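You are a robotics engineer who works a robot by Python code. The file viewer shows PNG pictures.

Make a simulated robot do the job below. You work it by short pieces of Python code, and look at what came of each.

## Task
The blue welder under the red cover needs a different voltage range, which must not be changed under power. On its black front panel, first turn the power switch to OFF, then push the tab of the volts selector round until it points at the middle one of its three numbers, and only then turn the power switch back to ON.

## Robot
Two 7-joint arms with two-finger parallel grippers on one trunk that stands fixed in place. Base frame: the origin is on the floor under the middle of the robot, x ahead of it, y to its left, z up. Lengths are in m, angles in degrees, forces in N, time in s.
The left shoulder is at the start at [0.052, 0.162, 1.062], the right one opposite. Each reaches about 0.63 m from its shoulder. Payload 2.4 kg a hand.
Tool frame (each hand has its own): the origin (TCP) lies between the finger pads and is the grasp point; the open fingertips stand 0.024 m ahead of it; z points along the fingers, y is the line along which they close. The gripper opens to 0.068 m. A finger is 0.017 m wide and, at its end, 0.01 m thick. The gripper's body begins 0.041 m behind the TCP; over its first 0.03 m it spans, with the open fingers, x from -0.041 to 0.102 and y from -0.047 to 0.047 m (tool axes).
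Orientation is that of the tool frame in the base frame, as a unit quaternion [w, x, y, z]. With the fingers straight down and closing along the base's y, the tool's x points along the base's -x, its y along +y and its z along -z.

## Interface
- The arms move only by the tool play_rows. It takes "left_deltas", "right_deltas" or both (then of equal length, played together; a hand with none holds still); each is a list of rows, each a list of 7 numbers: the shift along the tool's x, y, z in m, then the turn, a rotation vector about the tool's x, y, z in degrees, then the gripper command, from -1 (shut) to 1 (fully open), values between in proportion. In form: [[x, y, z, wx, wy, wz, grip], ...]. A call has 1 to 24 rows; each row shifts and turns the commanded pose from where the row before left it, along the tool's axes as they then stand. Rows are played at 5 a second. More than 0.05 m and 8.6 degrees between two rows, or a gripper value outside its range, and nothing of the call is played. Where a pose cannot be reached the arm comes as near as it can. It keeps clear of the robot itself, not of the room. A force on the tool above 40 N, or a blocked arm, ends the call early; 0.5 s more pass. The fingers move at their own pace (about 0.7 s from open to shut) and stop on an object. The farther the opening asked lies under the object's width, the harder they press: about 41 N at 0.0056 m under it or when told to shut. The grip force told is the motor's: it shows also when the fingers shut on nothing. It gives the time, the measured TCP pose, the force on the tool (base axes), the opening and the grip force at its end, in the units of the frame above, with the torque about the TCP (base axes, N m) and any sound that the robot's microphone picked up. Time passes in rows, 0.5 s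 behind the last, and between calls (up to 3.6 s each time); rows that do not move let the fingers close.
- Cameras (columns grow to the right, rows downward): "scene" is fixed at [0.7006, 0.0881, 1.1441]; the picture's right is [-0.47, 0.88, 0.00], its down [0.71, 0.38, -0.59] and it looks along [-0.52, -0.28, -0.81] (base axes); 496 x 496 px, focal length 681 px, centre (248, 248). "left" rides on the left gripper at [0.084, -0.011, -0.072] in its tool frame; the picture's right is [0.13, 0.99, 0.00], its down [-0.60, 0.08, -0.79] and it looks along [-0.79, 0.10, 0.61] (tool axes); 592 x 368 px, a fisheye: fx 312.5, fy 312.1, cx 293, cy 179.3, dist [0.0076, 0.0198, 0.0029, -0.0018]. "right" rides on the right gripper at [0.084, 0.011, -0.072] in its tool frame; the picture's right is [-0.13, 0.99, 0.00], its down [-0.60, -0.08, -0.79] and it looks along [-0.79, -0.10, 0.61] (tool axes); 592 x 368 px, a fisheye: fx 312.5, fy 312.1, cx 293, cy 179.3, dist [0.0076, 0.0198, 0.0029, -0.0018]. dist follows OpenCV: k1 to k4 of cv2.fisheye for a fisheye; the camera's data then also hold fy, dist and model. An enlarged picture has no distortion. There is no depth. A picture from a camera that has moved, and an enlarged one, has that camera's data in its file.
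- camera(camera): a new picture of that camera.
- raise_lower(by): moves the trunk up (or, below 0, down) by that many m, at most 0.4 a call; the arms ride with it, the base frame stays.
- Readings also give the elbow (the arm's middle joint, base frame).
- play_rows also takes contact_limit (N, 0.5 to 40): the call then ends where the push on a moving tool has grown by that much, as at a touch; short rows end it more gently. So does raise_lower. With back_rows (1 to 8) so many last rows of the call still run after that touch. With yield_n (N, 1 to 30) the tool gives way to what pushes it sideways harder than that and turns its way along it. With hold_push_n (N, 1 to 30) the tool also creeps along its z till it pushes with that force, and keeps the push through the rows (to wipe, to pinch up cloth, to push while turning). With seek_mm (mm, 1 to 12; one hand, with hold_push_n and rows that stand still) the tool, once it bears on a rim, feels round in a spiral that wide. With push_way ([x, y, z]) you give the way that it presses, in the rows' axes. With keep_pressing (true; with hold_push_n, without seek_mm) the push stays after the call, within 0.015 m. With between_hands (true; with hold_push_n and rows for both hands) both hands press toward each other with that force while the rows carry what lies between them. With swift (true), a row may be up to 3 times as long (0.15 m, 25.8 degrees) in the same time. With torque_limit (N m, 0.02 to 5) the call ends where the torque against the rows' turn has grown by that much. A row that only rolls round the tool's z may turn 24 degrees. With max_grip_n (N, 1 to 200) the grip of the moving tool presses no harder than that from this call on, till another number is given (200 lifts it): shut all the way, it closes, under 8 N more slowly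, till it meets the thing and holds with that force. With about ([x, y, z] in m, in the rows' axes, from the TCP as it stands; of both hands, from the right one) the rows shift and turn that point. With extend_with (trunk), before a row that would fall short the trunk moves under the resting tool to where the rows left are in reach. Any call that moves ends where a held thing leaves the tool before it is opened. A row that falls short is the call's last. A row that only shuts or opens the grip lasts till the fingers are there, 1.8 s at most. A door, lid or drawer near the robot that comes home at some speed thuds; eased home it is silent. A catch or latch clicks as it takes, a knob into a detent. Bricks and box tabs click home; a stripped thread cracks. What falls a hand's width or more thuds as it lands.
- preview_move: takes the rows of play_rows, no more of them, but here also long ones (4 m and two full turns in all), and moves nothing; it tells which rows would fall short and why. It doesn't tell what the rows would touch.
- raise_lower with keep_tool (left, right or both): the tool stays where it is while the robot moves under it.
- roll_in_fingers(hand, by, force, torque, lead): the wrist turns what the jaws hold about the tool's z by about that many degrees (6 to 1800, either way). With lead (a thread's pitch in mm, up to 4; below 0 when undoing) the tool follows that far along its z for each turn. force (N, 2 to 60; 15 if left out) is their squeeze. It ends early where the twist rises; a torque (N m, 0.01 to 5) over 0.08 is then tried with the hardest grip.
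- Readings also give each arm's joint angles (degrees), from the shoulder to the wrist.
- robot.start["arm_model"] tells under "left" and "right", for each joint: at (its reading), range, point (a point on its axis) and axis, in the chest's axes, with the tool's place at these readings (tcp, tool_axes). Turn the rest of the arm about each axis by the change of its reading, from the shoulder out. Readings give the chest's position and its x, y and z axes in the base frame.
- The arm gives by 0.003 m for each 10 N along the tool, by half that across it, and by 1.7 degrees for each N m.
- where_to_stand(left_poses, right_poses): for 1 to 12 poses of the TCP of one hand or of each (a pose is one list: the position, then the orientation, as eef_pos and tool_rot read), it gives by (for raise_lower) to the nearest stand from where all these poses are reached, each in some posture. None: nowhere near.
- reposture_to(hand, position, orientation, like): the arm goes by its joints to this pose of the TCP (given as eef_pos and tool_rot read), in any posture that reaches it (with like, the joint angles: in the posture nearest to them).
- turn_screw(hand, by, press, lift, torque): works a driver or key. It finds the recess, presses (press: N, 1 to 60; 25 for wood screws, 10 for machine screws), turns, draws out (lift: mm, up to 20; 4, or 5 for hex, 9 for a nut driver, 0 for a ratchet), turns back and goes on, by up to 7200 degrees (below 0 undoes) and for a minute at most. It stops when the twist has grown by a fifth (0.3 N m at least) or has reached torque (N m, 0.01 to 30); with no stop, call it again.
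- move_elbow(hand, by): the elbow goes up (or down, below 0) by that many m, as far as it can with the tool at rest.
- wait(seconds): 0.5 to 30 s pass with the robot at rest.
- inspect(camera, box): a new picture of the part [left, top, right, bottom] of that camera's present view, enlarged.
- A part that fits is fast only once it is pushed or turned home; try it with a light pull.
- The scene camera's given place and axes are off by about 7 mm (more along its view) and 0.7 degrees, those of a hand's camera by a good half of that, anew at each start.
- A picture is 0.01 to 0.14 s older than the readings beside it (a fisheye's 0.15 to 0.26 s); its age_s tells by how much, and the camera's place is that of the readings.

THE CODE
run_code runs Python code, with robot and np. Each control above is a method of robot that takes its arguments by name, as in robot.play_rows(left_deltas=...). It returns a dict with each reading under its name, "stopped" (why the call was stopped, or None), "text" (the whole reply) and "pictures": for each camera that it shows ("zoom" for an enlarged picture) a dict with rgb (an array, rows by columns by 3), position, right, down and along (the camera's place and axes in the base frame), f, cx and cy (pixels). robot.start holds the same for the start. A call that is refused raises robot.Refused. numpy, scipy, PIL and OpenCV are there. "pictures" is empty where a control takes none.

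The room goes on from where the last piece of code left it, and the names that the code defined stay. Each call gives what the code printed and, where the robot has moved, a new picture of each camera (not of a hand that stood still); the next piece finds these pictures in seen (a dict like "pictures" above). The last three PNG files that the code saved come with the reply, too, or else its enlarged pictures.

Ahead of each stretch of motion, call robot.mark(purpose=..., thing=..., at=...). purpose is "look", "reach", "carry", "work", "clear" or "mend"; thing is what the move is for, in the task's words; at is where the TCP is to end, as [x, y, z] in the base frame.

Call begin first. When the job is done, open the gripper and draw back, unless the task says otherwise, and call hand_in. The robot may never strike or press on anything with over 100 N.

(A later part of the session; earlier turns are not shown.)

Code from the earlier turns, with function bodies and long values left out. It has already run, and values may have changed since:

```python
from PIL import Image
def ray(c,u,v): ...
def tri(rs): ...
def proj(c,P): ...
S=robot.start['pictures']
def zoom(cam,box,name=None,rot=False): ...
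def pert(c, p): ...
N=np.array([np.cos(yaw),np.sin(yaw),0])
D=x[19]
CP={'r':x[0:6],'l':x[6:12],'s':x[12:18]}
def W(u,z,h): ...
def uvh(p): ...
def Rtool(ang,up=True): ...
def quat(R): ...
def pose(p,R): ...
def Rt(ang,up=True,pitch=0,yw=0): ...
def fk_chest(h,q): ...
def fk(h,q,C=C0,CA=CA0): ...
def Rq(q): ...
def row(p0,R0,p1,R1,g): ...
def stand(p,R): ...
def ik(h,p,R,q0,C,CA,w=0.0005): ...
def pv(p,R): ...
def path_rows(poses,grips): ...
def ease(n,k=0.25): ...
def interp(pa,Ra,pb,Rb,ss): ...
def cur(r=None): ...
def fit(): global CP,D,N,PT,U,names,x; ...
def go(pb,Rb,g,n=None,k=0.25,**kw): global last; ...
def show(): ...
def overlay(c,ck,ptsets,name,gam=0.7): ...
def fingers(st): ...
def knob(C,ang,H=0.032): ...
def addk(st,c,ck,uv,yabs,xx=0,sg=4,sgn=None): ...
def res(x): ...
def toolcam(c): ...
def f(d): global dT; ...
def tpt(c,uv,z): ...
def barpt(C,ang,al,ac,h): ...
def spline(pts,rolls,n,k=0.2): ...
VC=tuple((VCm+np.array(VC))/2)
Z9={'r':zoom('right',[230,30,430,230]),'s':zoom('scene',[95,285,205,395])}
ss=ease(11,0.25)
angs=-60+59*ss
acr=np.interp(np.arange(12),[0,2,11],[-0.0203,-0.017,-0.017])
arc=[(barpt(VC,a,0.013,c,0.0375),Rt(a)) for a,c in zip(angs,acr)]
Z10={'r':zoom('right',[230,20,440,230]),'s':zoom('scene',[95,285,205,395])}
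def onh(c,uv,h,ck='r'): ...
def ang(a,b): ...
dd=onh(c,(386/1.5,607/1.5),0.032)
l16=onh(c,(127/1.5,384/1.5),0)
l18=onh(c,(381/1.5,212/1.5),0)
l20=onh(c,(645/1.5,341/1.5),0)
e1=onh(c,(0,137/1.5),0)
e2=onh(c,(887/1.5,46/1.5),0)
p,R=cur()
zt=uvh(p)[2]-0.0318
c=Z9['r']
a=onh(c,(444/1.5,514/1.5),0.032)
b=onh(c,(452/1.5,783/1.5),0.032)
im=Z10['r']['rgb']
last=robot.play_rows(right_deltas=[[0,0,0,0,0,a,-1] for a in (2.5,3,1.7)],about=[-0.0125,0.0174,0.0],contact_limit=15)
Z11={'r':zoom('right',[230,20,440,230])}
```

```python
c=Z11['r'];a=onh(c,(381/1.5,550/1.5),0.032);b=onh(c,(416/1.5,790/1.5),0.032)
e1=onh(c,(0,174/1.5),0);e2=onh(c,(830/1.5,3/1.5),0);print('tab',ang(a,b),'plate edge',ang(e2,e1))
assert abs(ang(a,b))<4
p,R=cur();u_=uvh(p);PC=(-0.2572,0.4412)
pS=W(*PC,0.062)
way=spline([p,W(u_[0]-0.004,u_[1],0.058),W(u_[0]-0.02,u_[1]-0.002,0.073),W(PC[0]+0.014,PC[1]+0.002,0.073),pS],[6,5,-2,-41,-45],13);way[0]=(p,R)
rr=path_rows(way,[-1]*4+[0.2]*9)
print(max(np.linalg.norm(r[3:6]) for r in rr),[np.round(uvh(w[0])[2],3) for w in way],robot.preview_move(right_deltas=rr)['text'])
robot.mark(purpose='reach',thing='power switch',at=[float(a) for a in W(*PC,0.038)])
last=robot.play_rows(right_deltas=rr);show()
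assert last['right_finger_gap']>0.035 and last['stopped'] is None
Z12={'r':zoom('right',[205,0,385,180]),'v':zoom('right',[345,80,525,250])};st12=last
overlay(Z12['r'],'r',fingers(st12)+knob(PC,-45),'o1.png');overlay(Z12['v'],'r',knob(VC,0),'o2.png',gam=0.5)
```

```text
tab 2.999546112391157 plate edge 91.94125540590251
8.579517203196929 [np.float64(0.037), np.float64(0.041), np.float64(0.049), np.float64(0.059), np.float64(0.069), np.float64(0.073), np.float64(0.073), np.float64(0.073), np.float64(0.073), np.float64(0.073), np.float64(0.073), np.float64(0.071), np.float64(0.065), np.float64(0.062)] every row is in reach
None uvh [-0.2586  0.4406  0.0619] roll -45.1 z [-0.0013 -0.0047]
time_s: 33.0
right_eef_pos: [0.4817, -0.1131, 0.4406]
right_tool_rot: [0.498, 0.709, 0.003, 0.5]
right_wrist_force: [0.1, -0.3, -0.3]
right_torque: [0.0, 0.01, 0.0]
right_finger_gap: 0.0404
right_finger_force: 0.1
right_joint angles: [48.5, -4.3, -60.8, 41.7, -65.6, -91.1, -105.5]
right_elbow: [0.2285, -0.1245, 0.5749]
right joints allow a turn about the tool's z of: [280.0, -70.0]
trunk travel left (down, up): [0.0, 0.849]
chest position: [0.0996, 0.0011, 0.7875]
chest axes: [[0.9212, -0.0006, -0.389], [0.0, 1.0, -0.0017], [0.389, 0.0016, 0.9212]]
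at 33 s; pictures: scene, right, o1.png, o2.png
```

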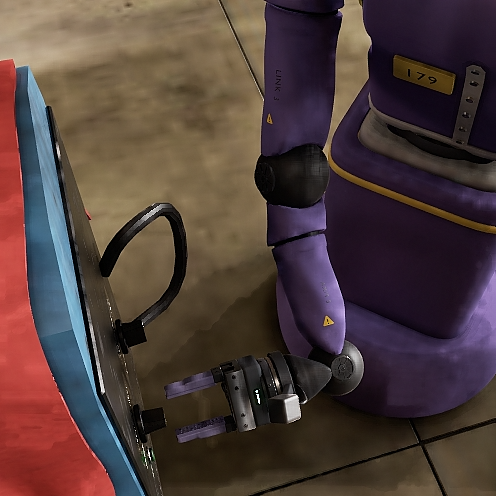

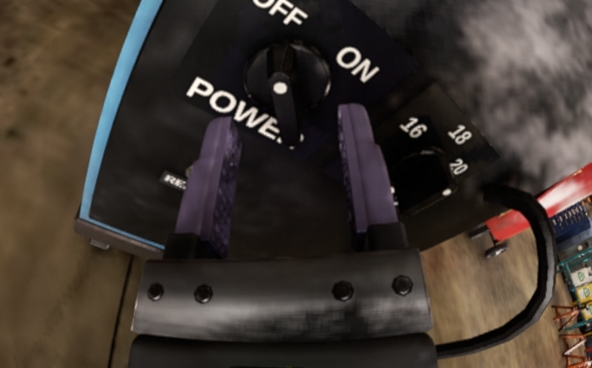

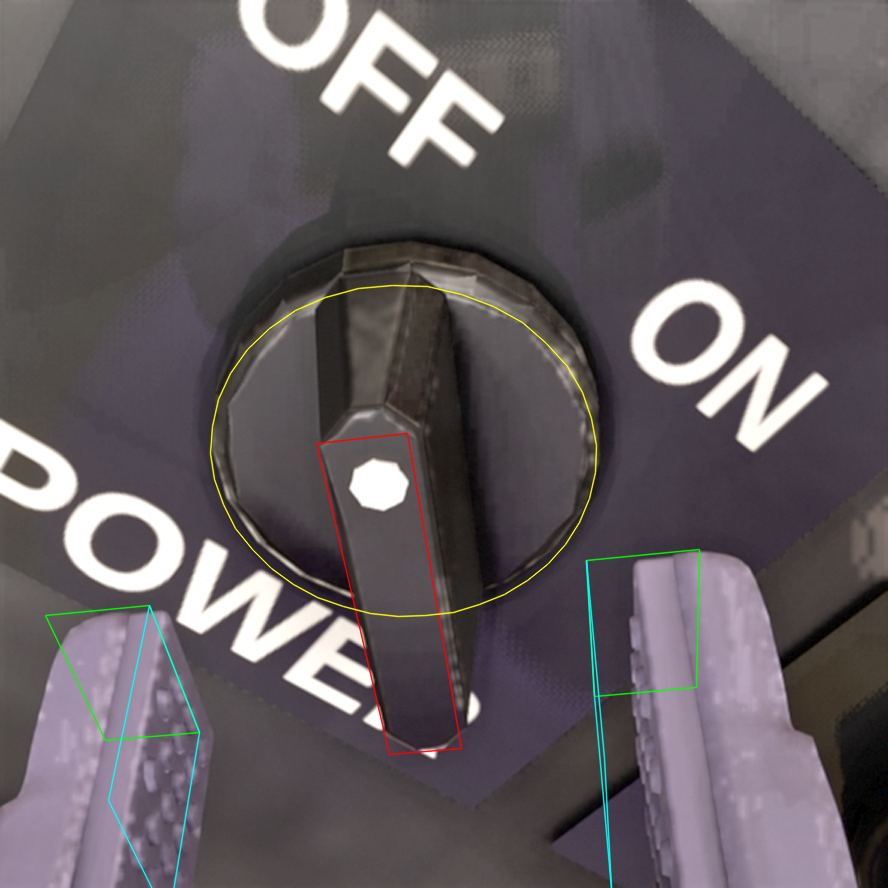

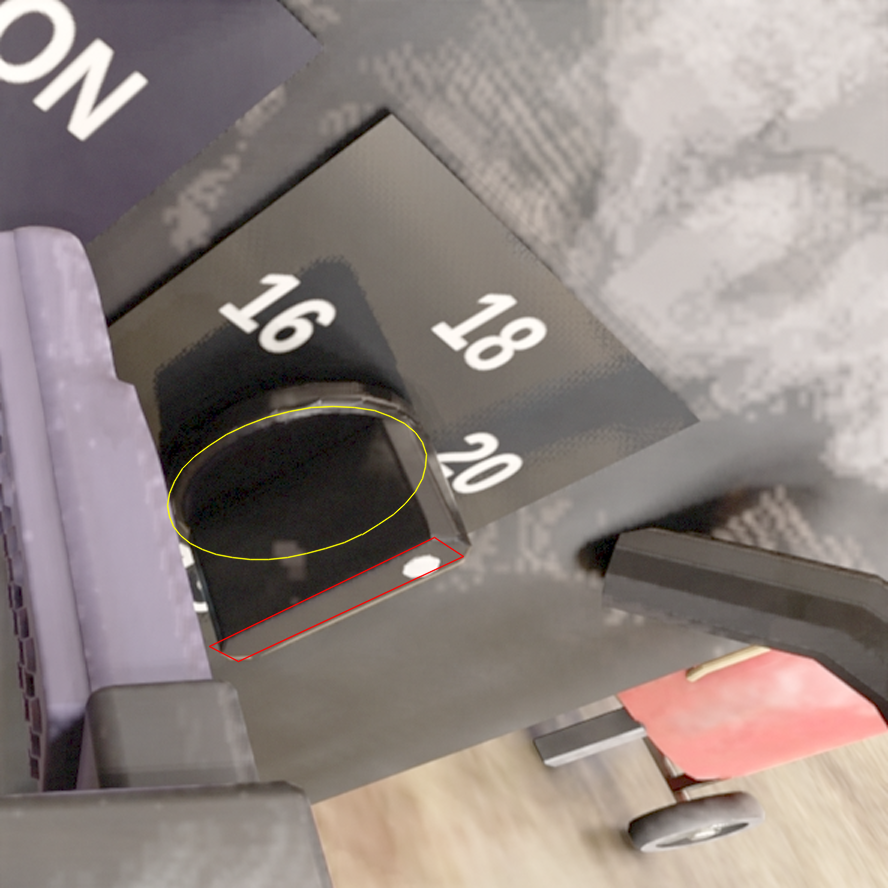

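```python
p,R=cur();zt=uvh(p)[2]-0.0312
a=tpt(Z12['r'],(368/1.5,405/1.5),zt);b=tpt(Z12['r'],(427/1.5,750/1.5),zt);mid=(a+b)/2
da=np.degrees(np.arctan2((a-b)[1],(a-b)[0]));print(mid,da,uvh(p+R@mid))
assert np.linalg.norm(mid[:2])<0.004 and abs(da)<4
dv=np.array([mid[0],mid[1],uvh(p)[2]-0.0378])
ds=np.diff(ease(4))
last=robot.play_rows(right_deltas=[[*(float(v) for v in dv*s),0,0,float(da*s),-0.25] for s in ds],contact_limit=8);show()
assert last['stopped'] is None
robot.mark(purpose='work',thing='power switch',at=[float(a) for a in W(*PC,0.038)])
last=robot.play_rows(right_deltas=[[0,0,0,0,0,0,-1]],max_grip_n=25);show()
if 0.005<last['right_finger_gap']<0.014 and np.linalg.norm(last['right_wrist_force'])<12:
    ds=np.diff(ease(13,0.25))*90
    last=robot.play_rows(right_deltas=[[0,0,0,0,0,float(a),-1] for a in ds],torque_limit=0.7);show()
    Z13={'r':zoom('right',[170,0,420,220])};st13=last
```

```text
[ 0.001  -0.0008  0.0307] 1.2509305227933316 [-0.2599  0.4406  0.0312]
None uvh [-0.2579  0.4401  0.0377] roll -43.9 z [ 0.0024 -0.0022]
time_s: 34.9
right_eef_pos: [0.4984, -0.1306, 0.4401]
right_tool_rot: [0.494, 0.708, -0.006, 0.505]
right_wrist_force: [0.1, 0.7, -0.3]
right_torque: [-0.01, 0.0, -0.04]
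right_finger_gap: 0.0258
right_finger_force: 0.1
right_joint angles: [51.3, -3.7, -59.7, 37.4, -64.8, -87.3, -102.2]
right_elbow: [0.238, -0.1258, 0.5793]
right joints allow a turn about the tool's z of: [270.0, -70.0]
trunk travel left (down, up): [0.0, 0.849]
chest position: [0.0997, 0.0011, 0.7874]
chest axes: [[0.9212, -0.0006, -0.3891], [0.0, 1.0, -0.0016], [0.3891, 0.0015, 0.9212]]
None uvh [-0.2583  0.4406  0.0379] roll -44.0 z [ 0.0009 -0.0022]
time_s: 36.0
right_eef_pos: [0.4986, -0.1302, 0.4406]
right_tool_rot: [0.494, 0.708, -0.005, 0.505]
right_wrist_force: [0.7, 1.8, -0.1]
right_mean force: [0.21, 0.62, -0.34]
right_torque: [-0.01, 0.0, 0.01]
right_finger_gap: 0.0115
right_finger_force: 24.6
right_joint angles: [51.3, -3.7, -59.7, 37.3, -64.8, -87.3, -102.5]
right_elbow: [0.238, -0.1258, 0.5793]
right joints allow a turn about the tool's z of: [270.0, -70.0]
trunk travel left (down, up): [0.0, 0.849]
chest position: [0.1004, 0.0024, 0.7873]
chest axes: [[0.921, -0.0005, -0.3895], [-0.0002, 1.0, -0.0019], [0.3895, 0.0018, 0.921]]
None uvh [-0.2574  0.4409  0.0384] roll 45.3 z [ 0.0041 -0.0001]
time_s: 38.9
right_eef_pos: [0.4976, -0.1305, 0.4409]
right_tool_rot: [-0.002, 0.499, -0.501, 0.707]
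right_wrist_force: [-4.6, -3.7, -0.2]
right_torque: [-0.27, 0.26, -0.1]
right_finger_gap: 0.0115
right_finger_force: 24.9
right_joint angles: [49.8, -4.9, -53.9, 36.8, -70.5, -85.6, -13.6]
right_elbow: [0.2333, -0.1212, 0.5768]
right joints allow a turn about the tool's z of: [180.0, -160.0]
trunk travel left (down, up): [0.0, 0.849]
chest position: [0.0985, 0.0013, 0.7871]
chest axes: [[0.9214, -0.0007, -0.3885], [0.0002, 1.0, -0.0014], [0.3885, 0.0012, 0.9214]]
heard: click
at 39 s; pictures: scene, right, 281_zoom.png
```

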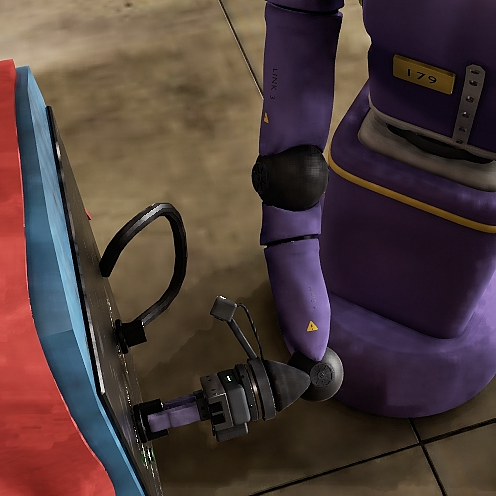

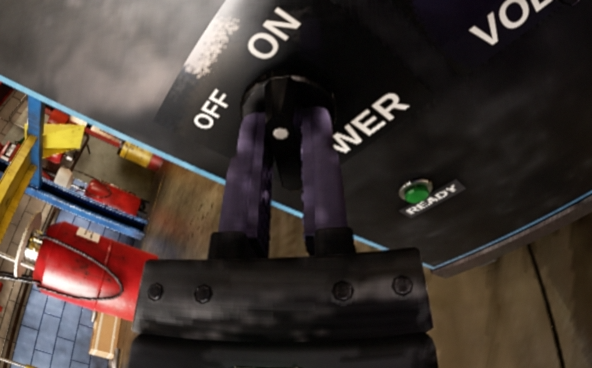

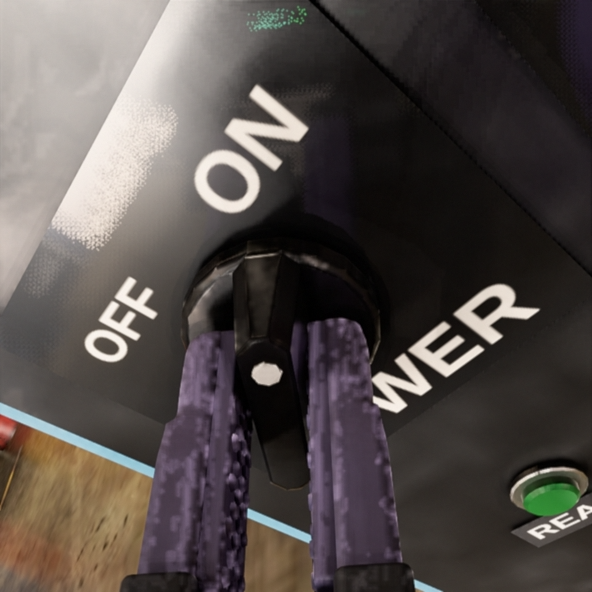

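```python
p,R=cur();u_=uvh(p)
pE=W(-0.245,0.485,0.14)
way=spline([p,W(u_[0],u_[1],0.072),pE],[45,45,25],10);way[0]=(p,R)
rr=path_rows(way,[0.2]*3+[1]*7)
print(robot.preview_move(right_deltas=rr)['text'])
robot.mark(purpose='clear',thing='power switch',at=[float(a) for a in pE])
last=robot.play_rows(right_deltas=[[0,0,0,0,0,0,0.2]])
assert last['right_finger_gap']>0.03
last=robot.play_rows(right_deltas=rr);show()
Z14={'r':zoom('right',[220,0,500,170]),'s':zoom('scene',[80,300,220,470])}
overlay(Z14['r'],'r',knob(PC,45)+knob(VC,0),'o1.png',gam=0.55);overlay(Z14['s'],'s',knob(PC,45)+knob(VC,0),'o2.png')
print(np.abs(seen['scene']['rgb'][60:490,:100].astype(float)-S['scene']['rgb'][60:490,:100]).mean())
```

```text
every row is in reach
None uvh [-0.2435  0.4857  0.1373] roll 26.0 z [-0.0065  0.0002]
time_s: 43.3
right_eef_pos: [0.4175, -0.0707, 0.4857]
right_tool_rot: [0.113, 0.578, -0.407, 0.698]
right_wrist_force: [0.5, 1.1, 0.4]
right_torque: [0.0, 0.02, 0.02]
right_finger_gap: 0.0678
right_finger_force: 0.1
right_joint angles: [34.5, -2.0, -58.9, 72.4, -79.0, -101.0, -54.2]
right_elbow: [0.1766, -0.1315, 0.5511]
right joints allow a turn about the tool's z of: [160.0, -120.0]
trunk travel left (down, up): [0.0, 0.849]
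chest position: [0.0995, 0.0019, 0.7865]
chest axes: [[0.9213, -0.0007, -0.3889], [0.0, 1.0, -0.0018], [0.3889, 0.0017, 0.9213]]
5.318519379844961
at 43 s; pictures: scene, right, o1.png, o2.png
```

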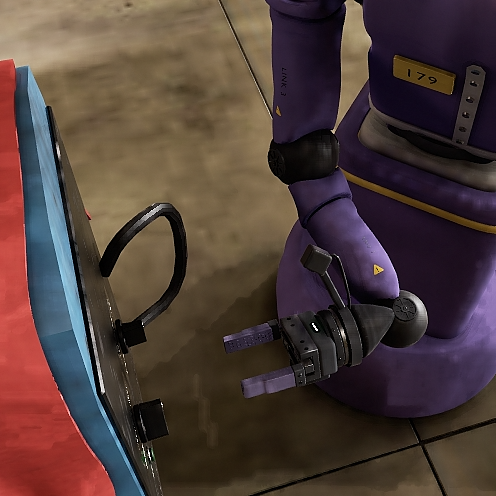

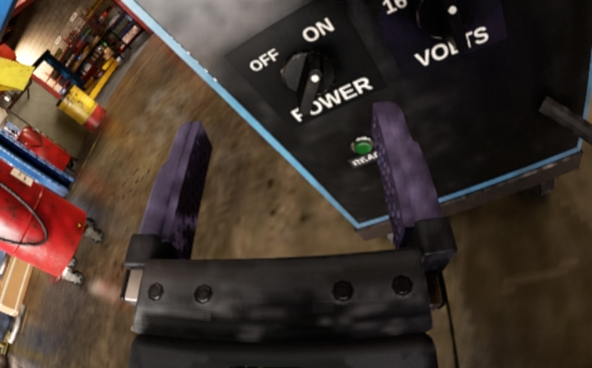

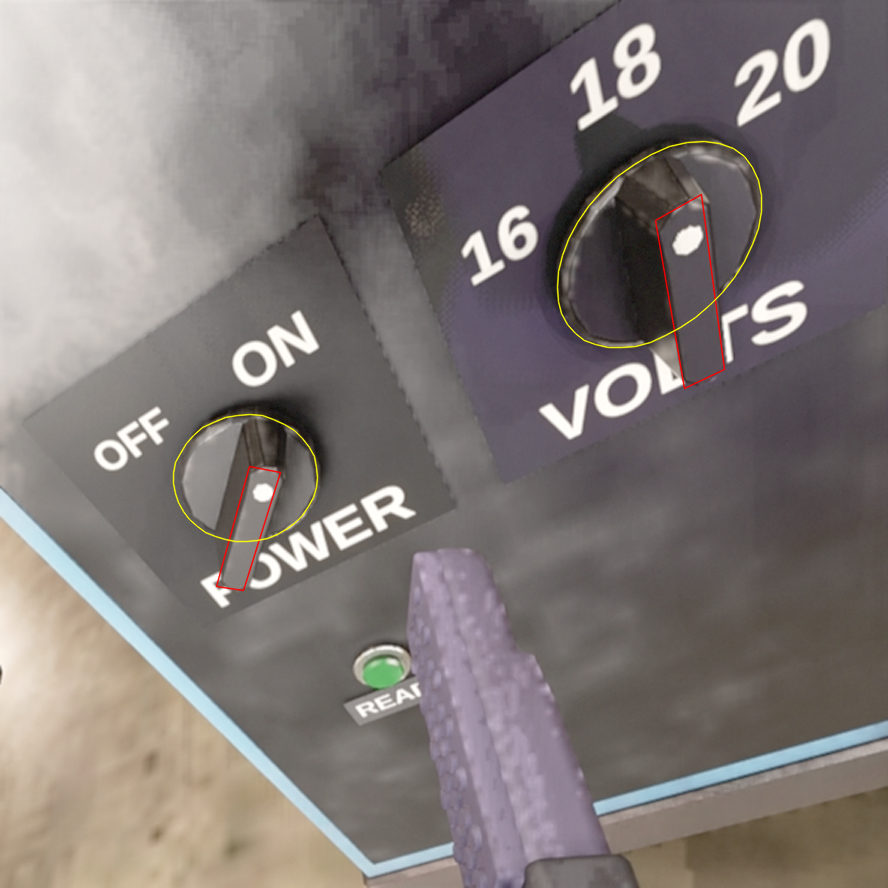

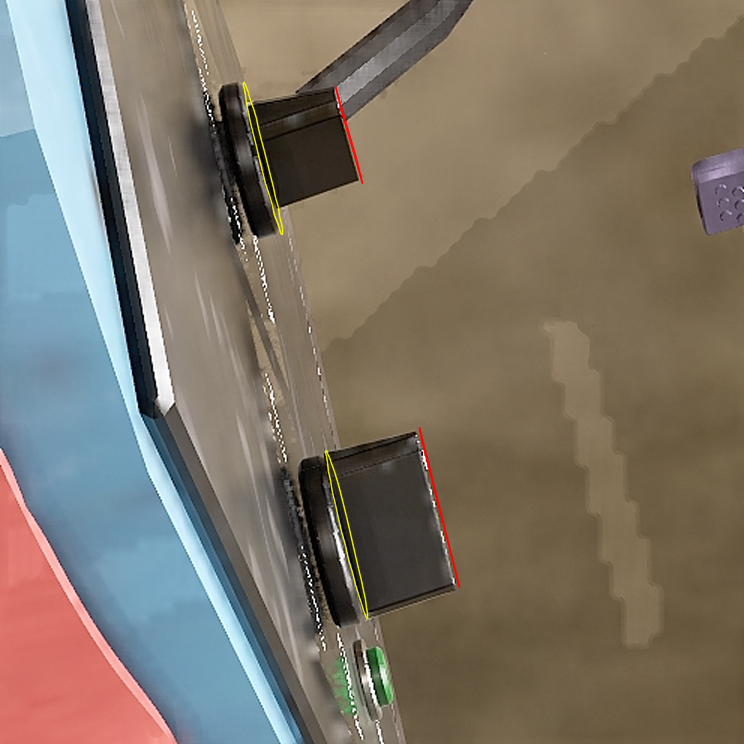

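Request:
hand_in()

```text
Handed in.
```

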